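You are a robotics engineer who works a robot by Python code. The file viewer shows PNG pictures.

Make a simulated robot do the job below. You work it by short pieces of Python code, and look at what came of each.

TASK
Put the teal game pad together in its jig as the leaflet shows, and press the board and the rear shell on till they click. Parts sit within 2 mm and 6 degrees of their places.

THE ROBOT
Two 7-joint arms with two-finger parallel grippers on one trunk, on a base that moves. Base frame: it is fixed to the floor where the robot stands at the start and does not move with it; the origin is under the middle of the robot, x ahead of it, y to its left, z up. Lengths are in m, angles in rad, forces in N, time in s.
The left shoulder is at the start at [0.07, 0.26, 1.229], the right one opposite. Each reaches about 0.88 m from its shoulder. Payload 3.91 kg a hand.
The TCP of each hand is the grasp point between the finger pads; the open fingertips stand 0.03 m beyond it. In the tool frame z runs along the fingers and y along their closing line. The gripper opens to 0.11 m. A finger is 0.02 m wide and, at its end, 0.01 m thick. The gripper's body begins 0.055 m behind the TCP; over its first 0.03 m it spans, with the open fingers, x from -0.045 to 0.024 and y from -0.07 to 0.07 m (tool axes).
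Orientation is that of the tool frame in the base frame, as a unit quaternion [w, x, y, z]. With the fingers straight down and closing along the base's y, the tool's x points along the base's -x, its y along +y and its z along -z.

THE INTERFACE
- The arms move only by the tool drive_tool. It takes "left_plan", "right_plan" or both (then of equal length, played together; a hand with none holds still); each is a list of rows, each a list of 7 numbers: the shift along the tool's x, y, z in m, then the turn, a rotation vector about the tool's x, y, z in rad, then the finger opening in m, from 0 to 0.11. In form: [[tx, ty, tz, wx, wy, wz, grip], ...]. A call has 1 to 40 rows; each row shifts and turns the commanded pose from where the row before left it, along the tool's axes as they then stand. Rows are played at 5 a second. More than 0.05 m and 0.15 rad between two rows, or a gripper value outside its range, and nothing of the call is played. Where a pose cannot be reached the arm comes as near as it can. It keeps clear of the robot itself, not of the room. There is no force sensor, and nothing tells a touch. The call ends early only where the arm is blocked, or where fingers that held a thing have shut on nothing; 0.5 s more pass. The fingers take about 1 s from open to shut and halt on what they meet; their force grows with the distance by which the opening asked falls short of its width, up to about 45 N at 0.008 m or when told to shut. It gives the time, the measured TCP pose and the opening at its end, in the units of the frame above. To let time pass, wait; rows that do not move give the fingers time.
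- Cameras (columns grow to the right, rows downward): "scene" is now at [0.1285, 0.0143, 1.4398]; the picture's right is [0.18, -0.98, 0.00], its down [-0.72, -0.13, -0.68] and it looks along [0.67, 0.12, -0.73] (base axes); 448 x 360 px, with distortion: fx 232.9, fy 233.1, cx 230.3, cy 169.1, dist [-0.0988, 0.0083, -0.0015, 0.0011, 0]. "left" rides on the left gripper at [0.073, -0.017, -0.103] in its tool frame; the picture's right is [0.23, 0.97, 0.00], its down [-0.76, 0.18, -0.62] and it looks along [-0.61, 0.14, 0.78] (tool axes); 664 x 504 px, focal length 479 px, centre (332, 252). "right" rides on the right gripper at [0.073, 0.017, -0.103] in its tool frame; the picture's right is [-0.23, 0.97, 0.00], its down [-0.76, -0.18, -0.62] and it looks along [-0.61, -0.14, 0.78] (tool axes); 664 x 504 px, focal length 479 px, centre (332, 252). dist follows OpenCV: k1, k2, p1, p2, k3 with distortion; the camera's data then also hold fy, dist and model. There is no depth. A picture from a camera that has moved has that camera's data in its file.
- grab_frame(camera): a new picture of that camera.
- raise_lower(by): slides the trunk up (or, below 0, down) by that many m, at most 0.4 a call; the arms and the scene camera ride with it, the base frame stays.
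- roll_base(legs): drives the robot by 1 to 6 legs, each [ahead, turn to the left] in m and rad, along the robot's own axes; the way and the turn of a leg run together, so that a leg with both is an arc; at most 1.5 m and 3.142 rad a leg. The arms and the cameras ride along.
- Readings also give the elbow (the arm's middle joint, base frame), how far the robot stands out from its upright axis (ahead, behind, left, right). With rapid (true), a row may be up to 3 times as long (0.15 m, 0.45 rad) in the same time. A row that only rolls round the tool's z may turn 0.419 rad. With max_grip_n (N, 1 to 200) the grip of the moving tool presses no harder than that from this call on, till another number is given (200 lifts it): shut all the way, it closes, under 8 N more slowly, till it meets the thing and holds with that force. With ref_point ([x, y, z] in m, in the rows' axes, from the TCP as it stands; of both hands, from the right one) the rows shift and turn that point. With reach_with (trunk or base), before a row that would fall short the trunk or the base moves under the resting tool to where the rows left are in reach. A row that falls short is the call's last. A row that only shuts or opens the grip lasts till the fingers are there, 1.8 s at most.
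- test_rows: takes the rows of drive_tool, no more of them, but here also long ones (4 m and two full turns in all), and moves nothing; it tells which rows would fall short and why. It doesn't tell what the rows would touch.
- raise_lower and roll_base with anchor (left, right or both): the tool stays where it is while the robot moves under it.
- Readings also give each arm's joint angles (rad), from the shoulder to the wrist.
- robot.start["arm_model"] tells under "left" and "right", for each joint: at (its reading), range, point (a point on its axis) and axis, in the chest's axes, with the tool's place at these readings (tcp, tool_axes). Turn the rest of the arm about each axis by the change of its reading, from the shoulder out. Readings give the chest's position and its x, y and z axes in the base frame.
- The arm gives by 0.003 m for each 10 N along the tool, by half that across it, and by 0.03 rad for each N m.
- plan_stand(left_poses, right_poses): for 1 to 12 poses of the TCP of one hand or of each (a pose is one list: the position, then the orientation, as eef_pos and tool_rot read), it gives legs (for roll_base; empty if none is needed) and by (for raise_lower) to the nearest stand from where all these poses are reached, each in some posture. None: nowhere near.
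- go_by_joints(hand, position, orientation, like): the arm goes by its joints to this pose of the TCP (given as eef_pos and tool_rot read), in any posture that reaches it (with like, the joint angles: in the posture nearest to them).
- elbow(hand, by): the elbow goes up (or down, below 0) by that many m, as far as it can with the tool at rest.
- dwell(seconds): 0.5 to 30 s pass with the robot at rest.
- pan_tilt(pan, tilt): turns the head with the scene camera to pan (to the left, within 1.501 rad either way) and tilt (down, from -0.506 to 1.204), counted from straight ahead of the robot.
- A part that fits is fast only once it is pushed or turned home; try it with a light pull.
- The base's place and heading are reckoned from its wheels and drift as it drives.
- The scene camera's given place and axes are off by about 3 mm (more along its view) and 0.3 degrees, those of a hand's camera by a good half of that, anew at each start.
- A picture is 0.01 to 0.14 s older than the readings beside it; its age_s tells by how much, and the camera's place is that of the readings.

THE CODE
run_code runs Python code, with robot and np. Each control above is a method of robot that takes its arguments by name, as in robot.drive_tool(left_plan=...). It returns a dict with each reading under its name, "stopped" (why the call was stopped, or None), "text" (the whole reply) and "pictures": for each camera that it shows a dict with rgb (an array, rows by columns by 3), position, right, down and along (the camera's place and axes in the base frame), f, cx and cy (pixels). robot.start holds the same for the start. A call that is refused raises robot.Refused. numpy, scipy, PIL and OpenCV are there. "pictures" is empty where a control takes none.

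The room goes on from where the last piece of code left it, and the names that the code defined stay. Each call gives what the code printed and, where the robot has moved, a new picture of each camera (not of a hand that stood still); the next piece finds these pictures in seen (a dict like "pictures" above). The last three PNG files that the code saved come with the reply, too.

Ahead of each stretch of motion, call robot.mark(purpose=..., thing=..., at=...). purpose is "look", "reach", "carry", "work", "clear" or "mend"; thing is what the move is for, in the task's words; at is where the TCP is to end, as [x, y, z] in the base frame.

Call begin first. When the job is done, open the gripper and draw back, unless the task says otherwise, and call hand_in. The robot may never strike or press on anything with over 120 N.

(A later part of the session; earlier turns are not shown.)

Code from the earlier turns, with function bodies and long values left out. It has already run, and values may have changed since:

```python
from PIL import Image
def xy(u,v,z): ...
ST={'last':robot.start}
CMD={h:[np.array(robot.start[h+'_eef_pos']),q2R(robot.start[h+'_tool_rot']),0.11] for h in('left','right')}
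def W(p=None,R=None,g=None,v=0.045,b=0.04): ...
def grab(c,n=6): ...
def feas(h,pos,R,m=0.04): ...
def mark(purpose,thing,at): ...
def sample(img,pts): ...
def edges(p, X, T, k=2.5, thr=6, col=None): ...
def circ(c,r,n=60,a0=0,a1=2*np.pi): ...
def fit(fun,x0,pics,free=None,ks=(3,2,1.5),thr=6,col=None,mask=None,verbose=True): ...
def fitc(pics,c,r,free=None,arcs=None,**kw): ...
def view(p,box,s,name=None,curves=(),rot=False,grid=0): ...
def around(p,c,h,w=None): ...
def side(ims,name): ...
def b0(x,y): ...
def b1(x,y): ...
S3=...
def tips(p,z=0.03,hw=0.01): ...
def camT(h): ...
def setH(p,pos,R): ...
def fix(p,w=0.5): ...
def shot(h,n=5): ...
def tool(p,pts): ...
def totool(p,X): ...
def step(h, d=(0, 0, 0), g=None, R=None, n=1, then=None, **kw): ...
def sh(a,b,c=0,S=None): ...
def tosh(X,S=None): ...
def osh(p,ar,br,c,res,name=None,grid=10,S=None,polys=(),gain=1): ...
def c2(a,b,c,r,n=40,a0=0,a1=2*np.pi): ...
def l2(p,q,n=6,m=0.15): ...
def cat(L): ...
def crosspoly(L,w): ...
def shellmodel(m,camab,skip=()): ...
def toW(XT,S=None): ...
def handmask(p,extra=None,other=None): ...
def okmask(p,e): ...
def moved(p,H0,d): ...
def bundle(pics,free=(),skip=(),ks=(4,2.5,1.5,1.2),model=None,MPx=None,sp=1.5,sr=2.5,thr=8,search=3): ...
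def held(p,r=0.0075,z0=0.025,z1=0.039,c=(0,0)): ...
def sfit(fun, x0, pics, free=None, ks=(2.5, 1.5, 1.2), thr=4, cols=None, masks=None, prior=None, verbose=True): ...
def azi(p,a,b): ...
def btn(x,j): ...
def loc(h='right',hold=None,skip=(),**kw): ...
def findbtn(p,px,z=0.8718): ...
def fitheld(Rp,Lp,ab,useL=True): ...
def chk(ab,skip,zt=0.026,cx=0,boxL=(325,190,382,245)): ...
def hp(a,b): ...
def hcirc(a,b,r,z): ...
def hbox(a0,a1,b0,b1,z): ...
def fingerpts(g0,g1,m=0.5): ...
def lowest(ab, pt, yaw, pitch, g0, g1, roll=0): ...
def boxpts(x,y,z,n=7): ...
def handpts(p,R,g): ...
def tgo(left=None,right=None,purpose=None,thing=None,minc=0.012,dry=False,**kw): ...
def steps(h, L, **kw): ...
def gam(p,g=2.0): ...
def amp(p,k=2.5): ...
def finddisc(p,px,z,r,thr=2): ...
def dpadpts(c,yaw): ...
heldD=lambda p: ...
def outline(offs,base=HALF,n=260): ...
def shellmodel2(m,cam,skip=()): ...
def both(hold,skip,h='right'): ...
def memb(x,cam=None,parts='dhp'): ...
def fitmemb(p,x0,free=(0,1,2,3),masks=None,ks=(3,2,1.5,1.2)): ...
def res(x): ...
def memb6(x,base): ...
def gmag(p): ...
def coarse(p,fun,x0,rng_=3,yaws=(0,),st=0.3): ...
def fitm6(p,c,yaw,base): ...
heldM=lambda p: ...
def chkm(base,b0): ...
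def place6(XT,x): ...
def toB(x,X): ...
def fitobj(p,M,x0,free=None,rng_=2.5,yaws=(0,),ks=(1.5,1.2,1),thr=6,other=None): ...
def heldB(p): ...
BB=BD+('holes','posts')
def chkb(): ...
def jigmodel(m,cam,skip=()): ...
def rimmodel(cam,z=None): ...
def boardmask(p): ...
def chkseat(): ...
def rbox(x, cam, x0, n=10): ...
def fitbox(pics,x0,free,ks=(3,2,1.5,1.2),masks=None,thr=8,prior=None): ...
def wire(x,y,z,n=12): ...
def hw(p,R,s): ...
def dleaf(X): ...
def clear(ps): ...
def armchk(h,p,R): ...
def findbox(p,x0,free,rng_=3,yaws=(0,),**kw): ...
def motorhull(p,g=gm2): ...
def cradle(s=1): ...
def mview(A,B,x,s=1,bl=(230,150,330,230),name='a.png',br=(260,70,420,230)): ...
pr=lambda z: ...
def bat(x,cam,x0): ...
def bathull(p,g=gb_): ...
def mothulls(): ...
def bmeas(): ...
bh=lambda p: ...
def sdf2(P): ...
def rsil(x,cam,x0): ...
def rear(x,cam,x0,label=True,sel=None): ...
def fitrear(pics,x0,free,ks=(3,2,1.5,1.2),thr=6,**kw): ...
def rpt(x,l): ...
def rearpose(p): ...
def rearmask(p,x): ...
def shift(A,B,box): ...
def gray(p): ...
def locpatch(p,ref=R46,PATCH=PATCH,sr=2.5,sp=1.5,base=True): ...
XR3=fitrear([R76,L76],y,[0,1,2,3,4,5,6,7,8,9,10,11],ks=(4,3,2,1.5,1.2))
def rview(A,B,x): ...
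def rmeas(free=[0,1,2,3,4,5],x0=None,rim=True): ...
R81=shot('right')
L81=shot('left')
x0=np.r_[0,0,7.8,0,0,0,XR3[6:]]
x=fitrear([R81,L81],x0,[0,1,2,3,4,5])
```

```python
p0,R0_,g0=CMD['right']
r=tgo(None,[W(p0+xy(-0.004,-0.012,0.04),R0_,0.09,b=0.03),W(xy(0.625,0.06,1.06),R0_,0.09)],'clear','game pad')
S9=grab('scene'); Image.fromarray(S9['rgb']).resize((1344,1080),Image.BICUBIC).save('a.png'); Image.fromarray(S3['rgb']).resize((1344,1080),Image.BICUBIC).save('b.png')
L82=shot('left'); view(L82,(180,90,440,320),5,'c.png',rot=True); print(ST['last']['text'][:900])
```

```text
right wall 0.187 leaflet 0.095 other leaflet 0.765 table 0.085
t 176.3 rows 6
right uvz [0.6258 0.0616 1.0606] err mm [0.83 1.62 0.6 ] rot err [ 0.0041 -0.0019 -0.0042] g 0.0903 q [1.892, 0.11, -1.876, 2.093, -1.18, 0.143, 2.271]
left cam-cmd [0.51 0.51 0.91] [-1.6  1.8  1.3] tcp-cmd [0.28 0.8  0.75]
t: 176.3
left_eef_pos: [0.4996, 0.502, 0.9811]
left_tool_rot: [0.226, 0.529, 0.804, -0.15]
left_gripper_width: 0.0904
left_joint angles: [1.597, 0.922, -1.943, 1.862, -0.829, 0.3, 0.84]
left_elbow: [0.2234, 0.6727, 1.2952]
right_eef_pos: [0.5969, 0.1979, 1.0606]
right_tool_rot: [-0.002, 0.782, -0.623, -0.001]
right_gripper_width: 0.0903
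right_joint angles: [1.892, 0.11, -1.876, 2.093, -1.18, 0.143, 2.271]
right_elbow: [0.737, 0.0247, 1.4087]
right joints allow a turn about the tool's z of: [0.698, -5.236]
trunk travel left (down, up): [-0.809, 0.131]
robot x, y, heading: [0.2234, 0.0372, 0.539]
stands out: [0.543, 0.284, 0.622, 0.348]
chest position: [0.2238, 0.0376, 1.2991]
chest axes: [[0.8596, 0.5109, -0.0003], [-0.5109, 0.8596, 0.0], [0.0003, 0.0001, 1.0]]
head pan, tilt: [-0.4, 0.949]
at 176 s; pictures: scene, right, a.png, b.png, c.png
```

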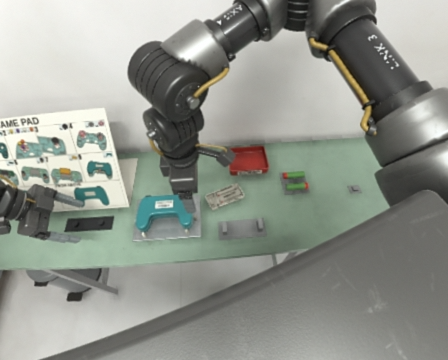

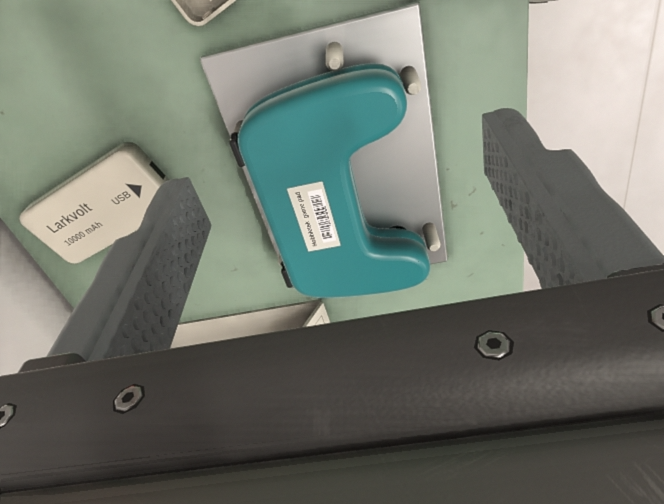

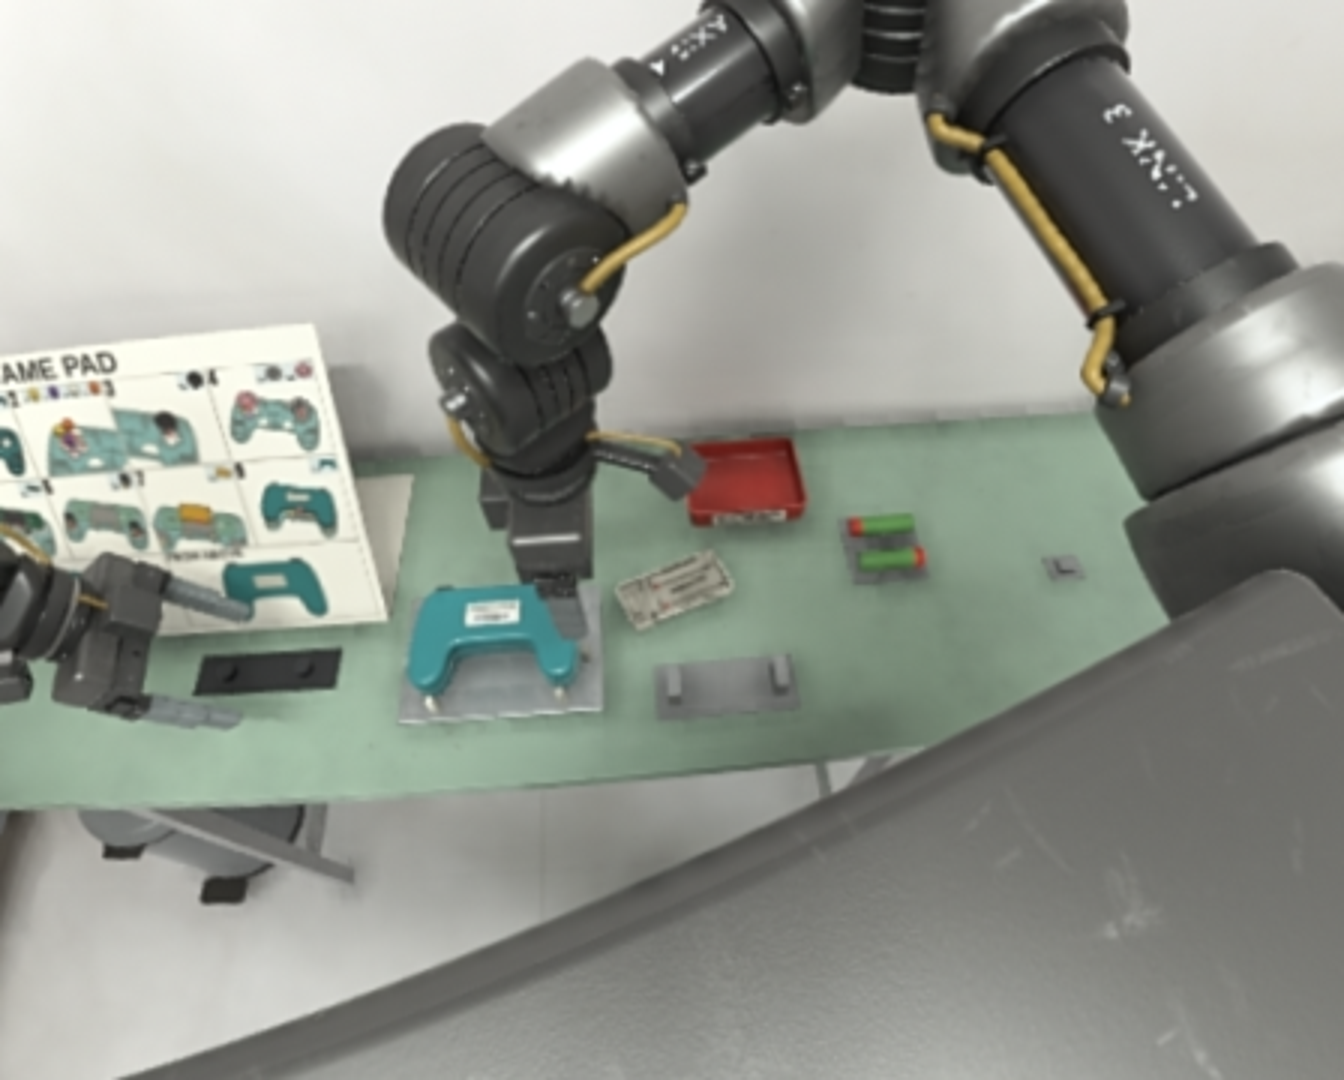

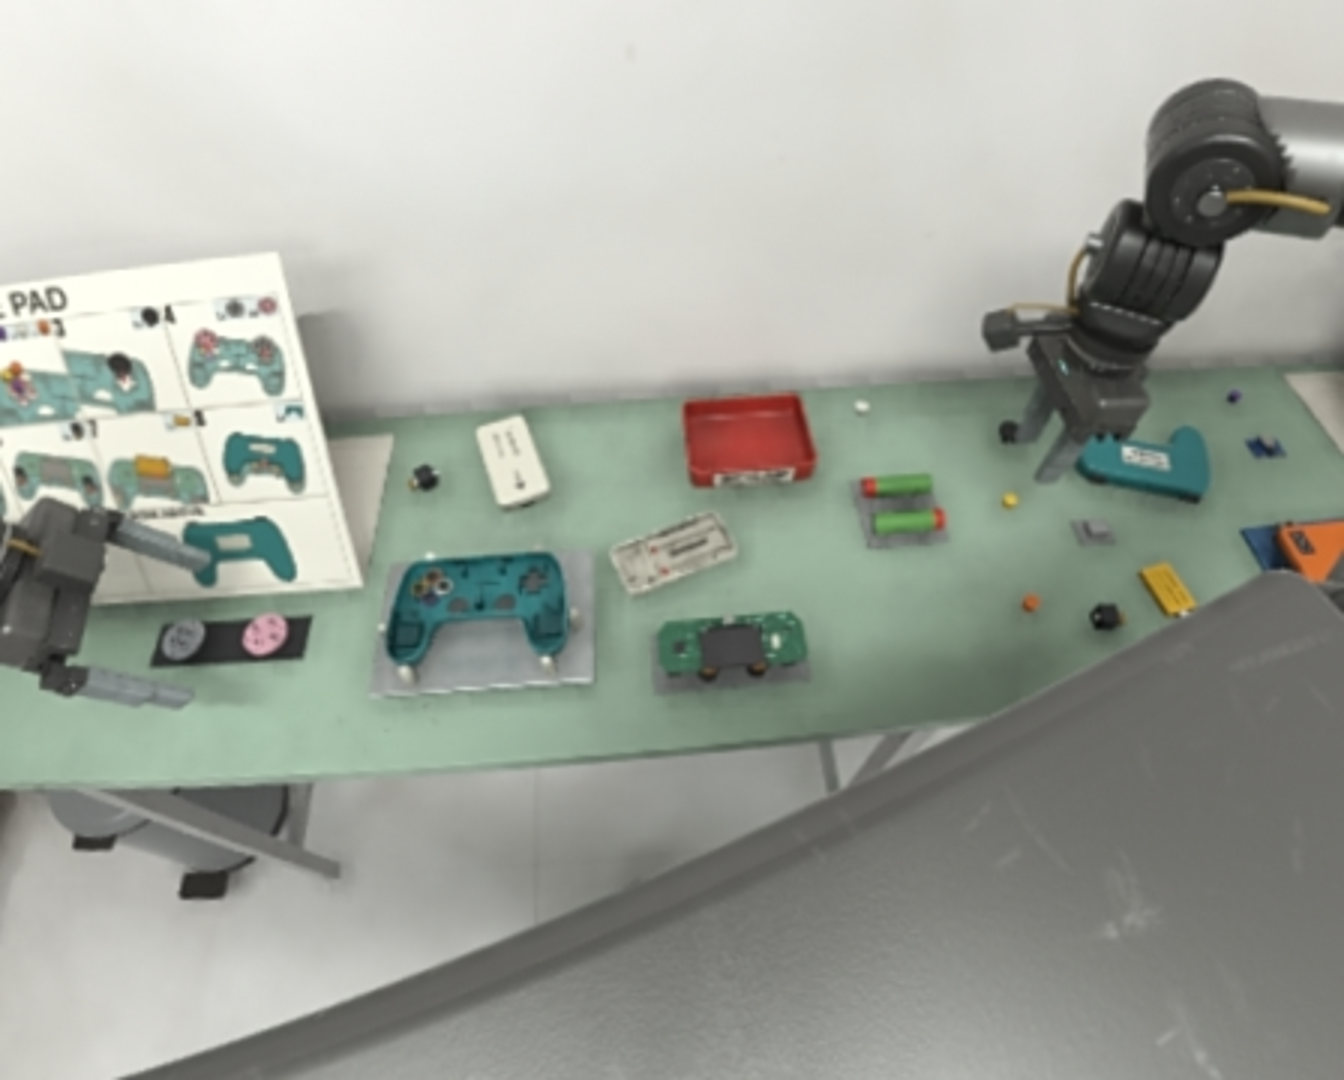

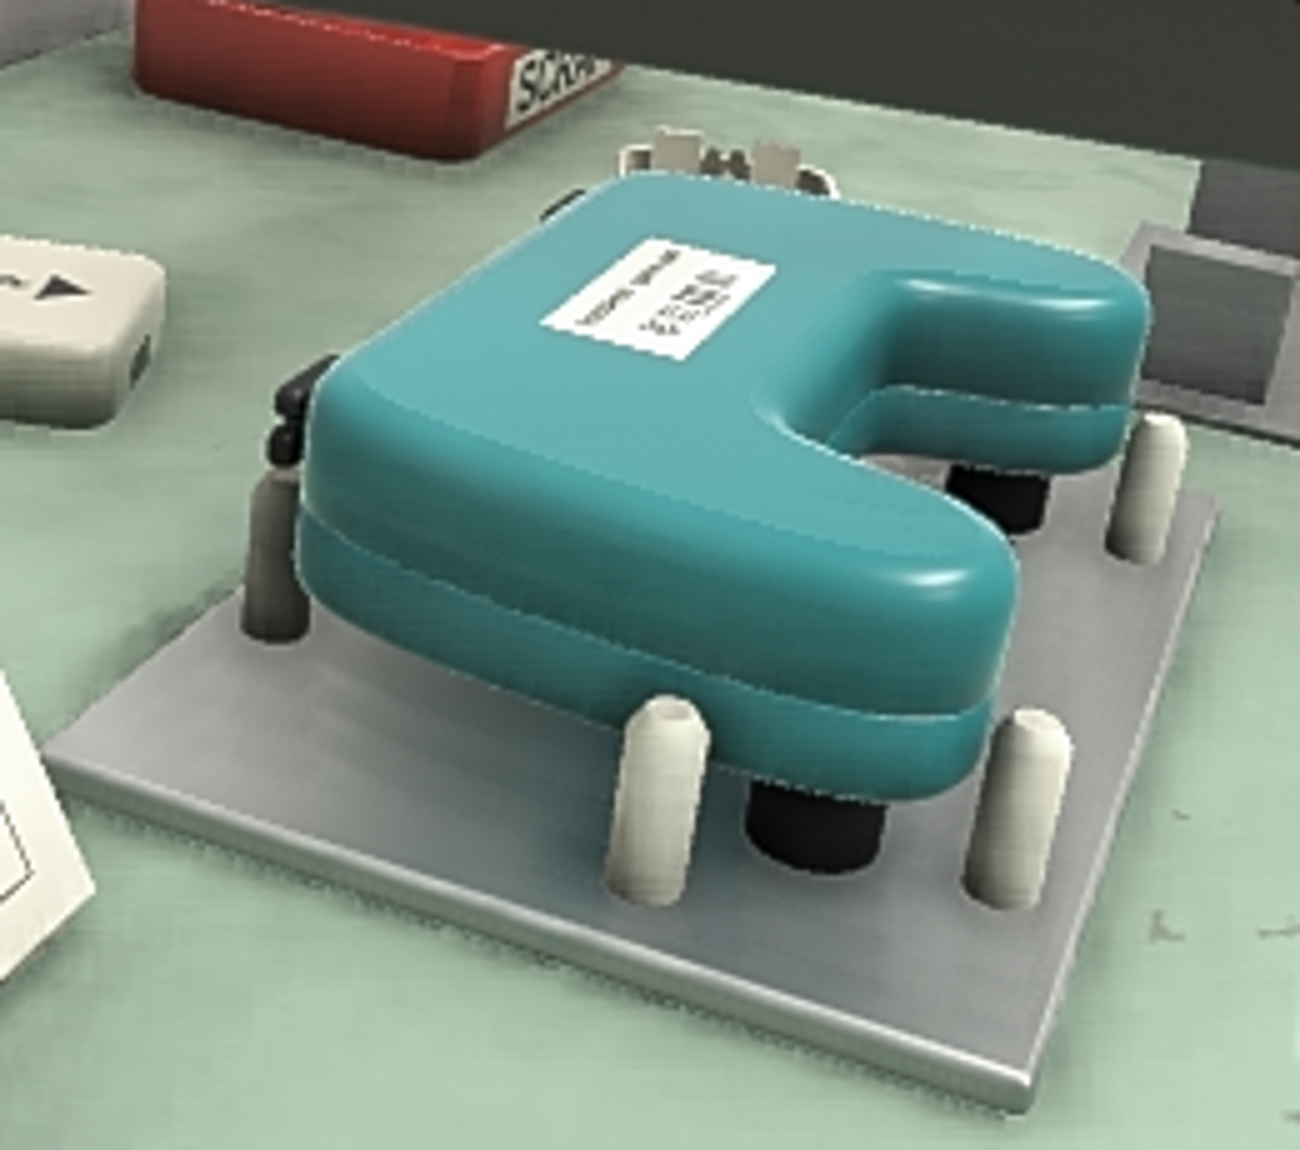

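Request:
hand_in()

```text
Handed in.
```

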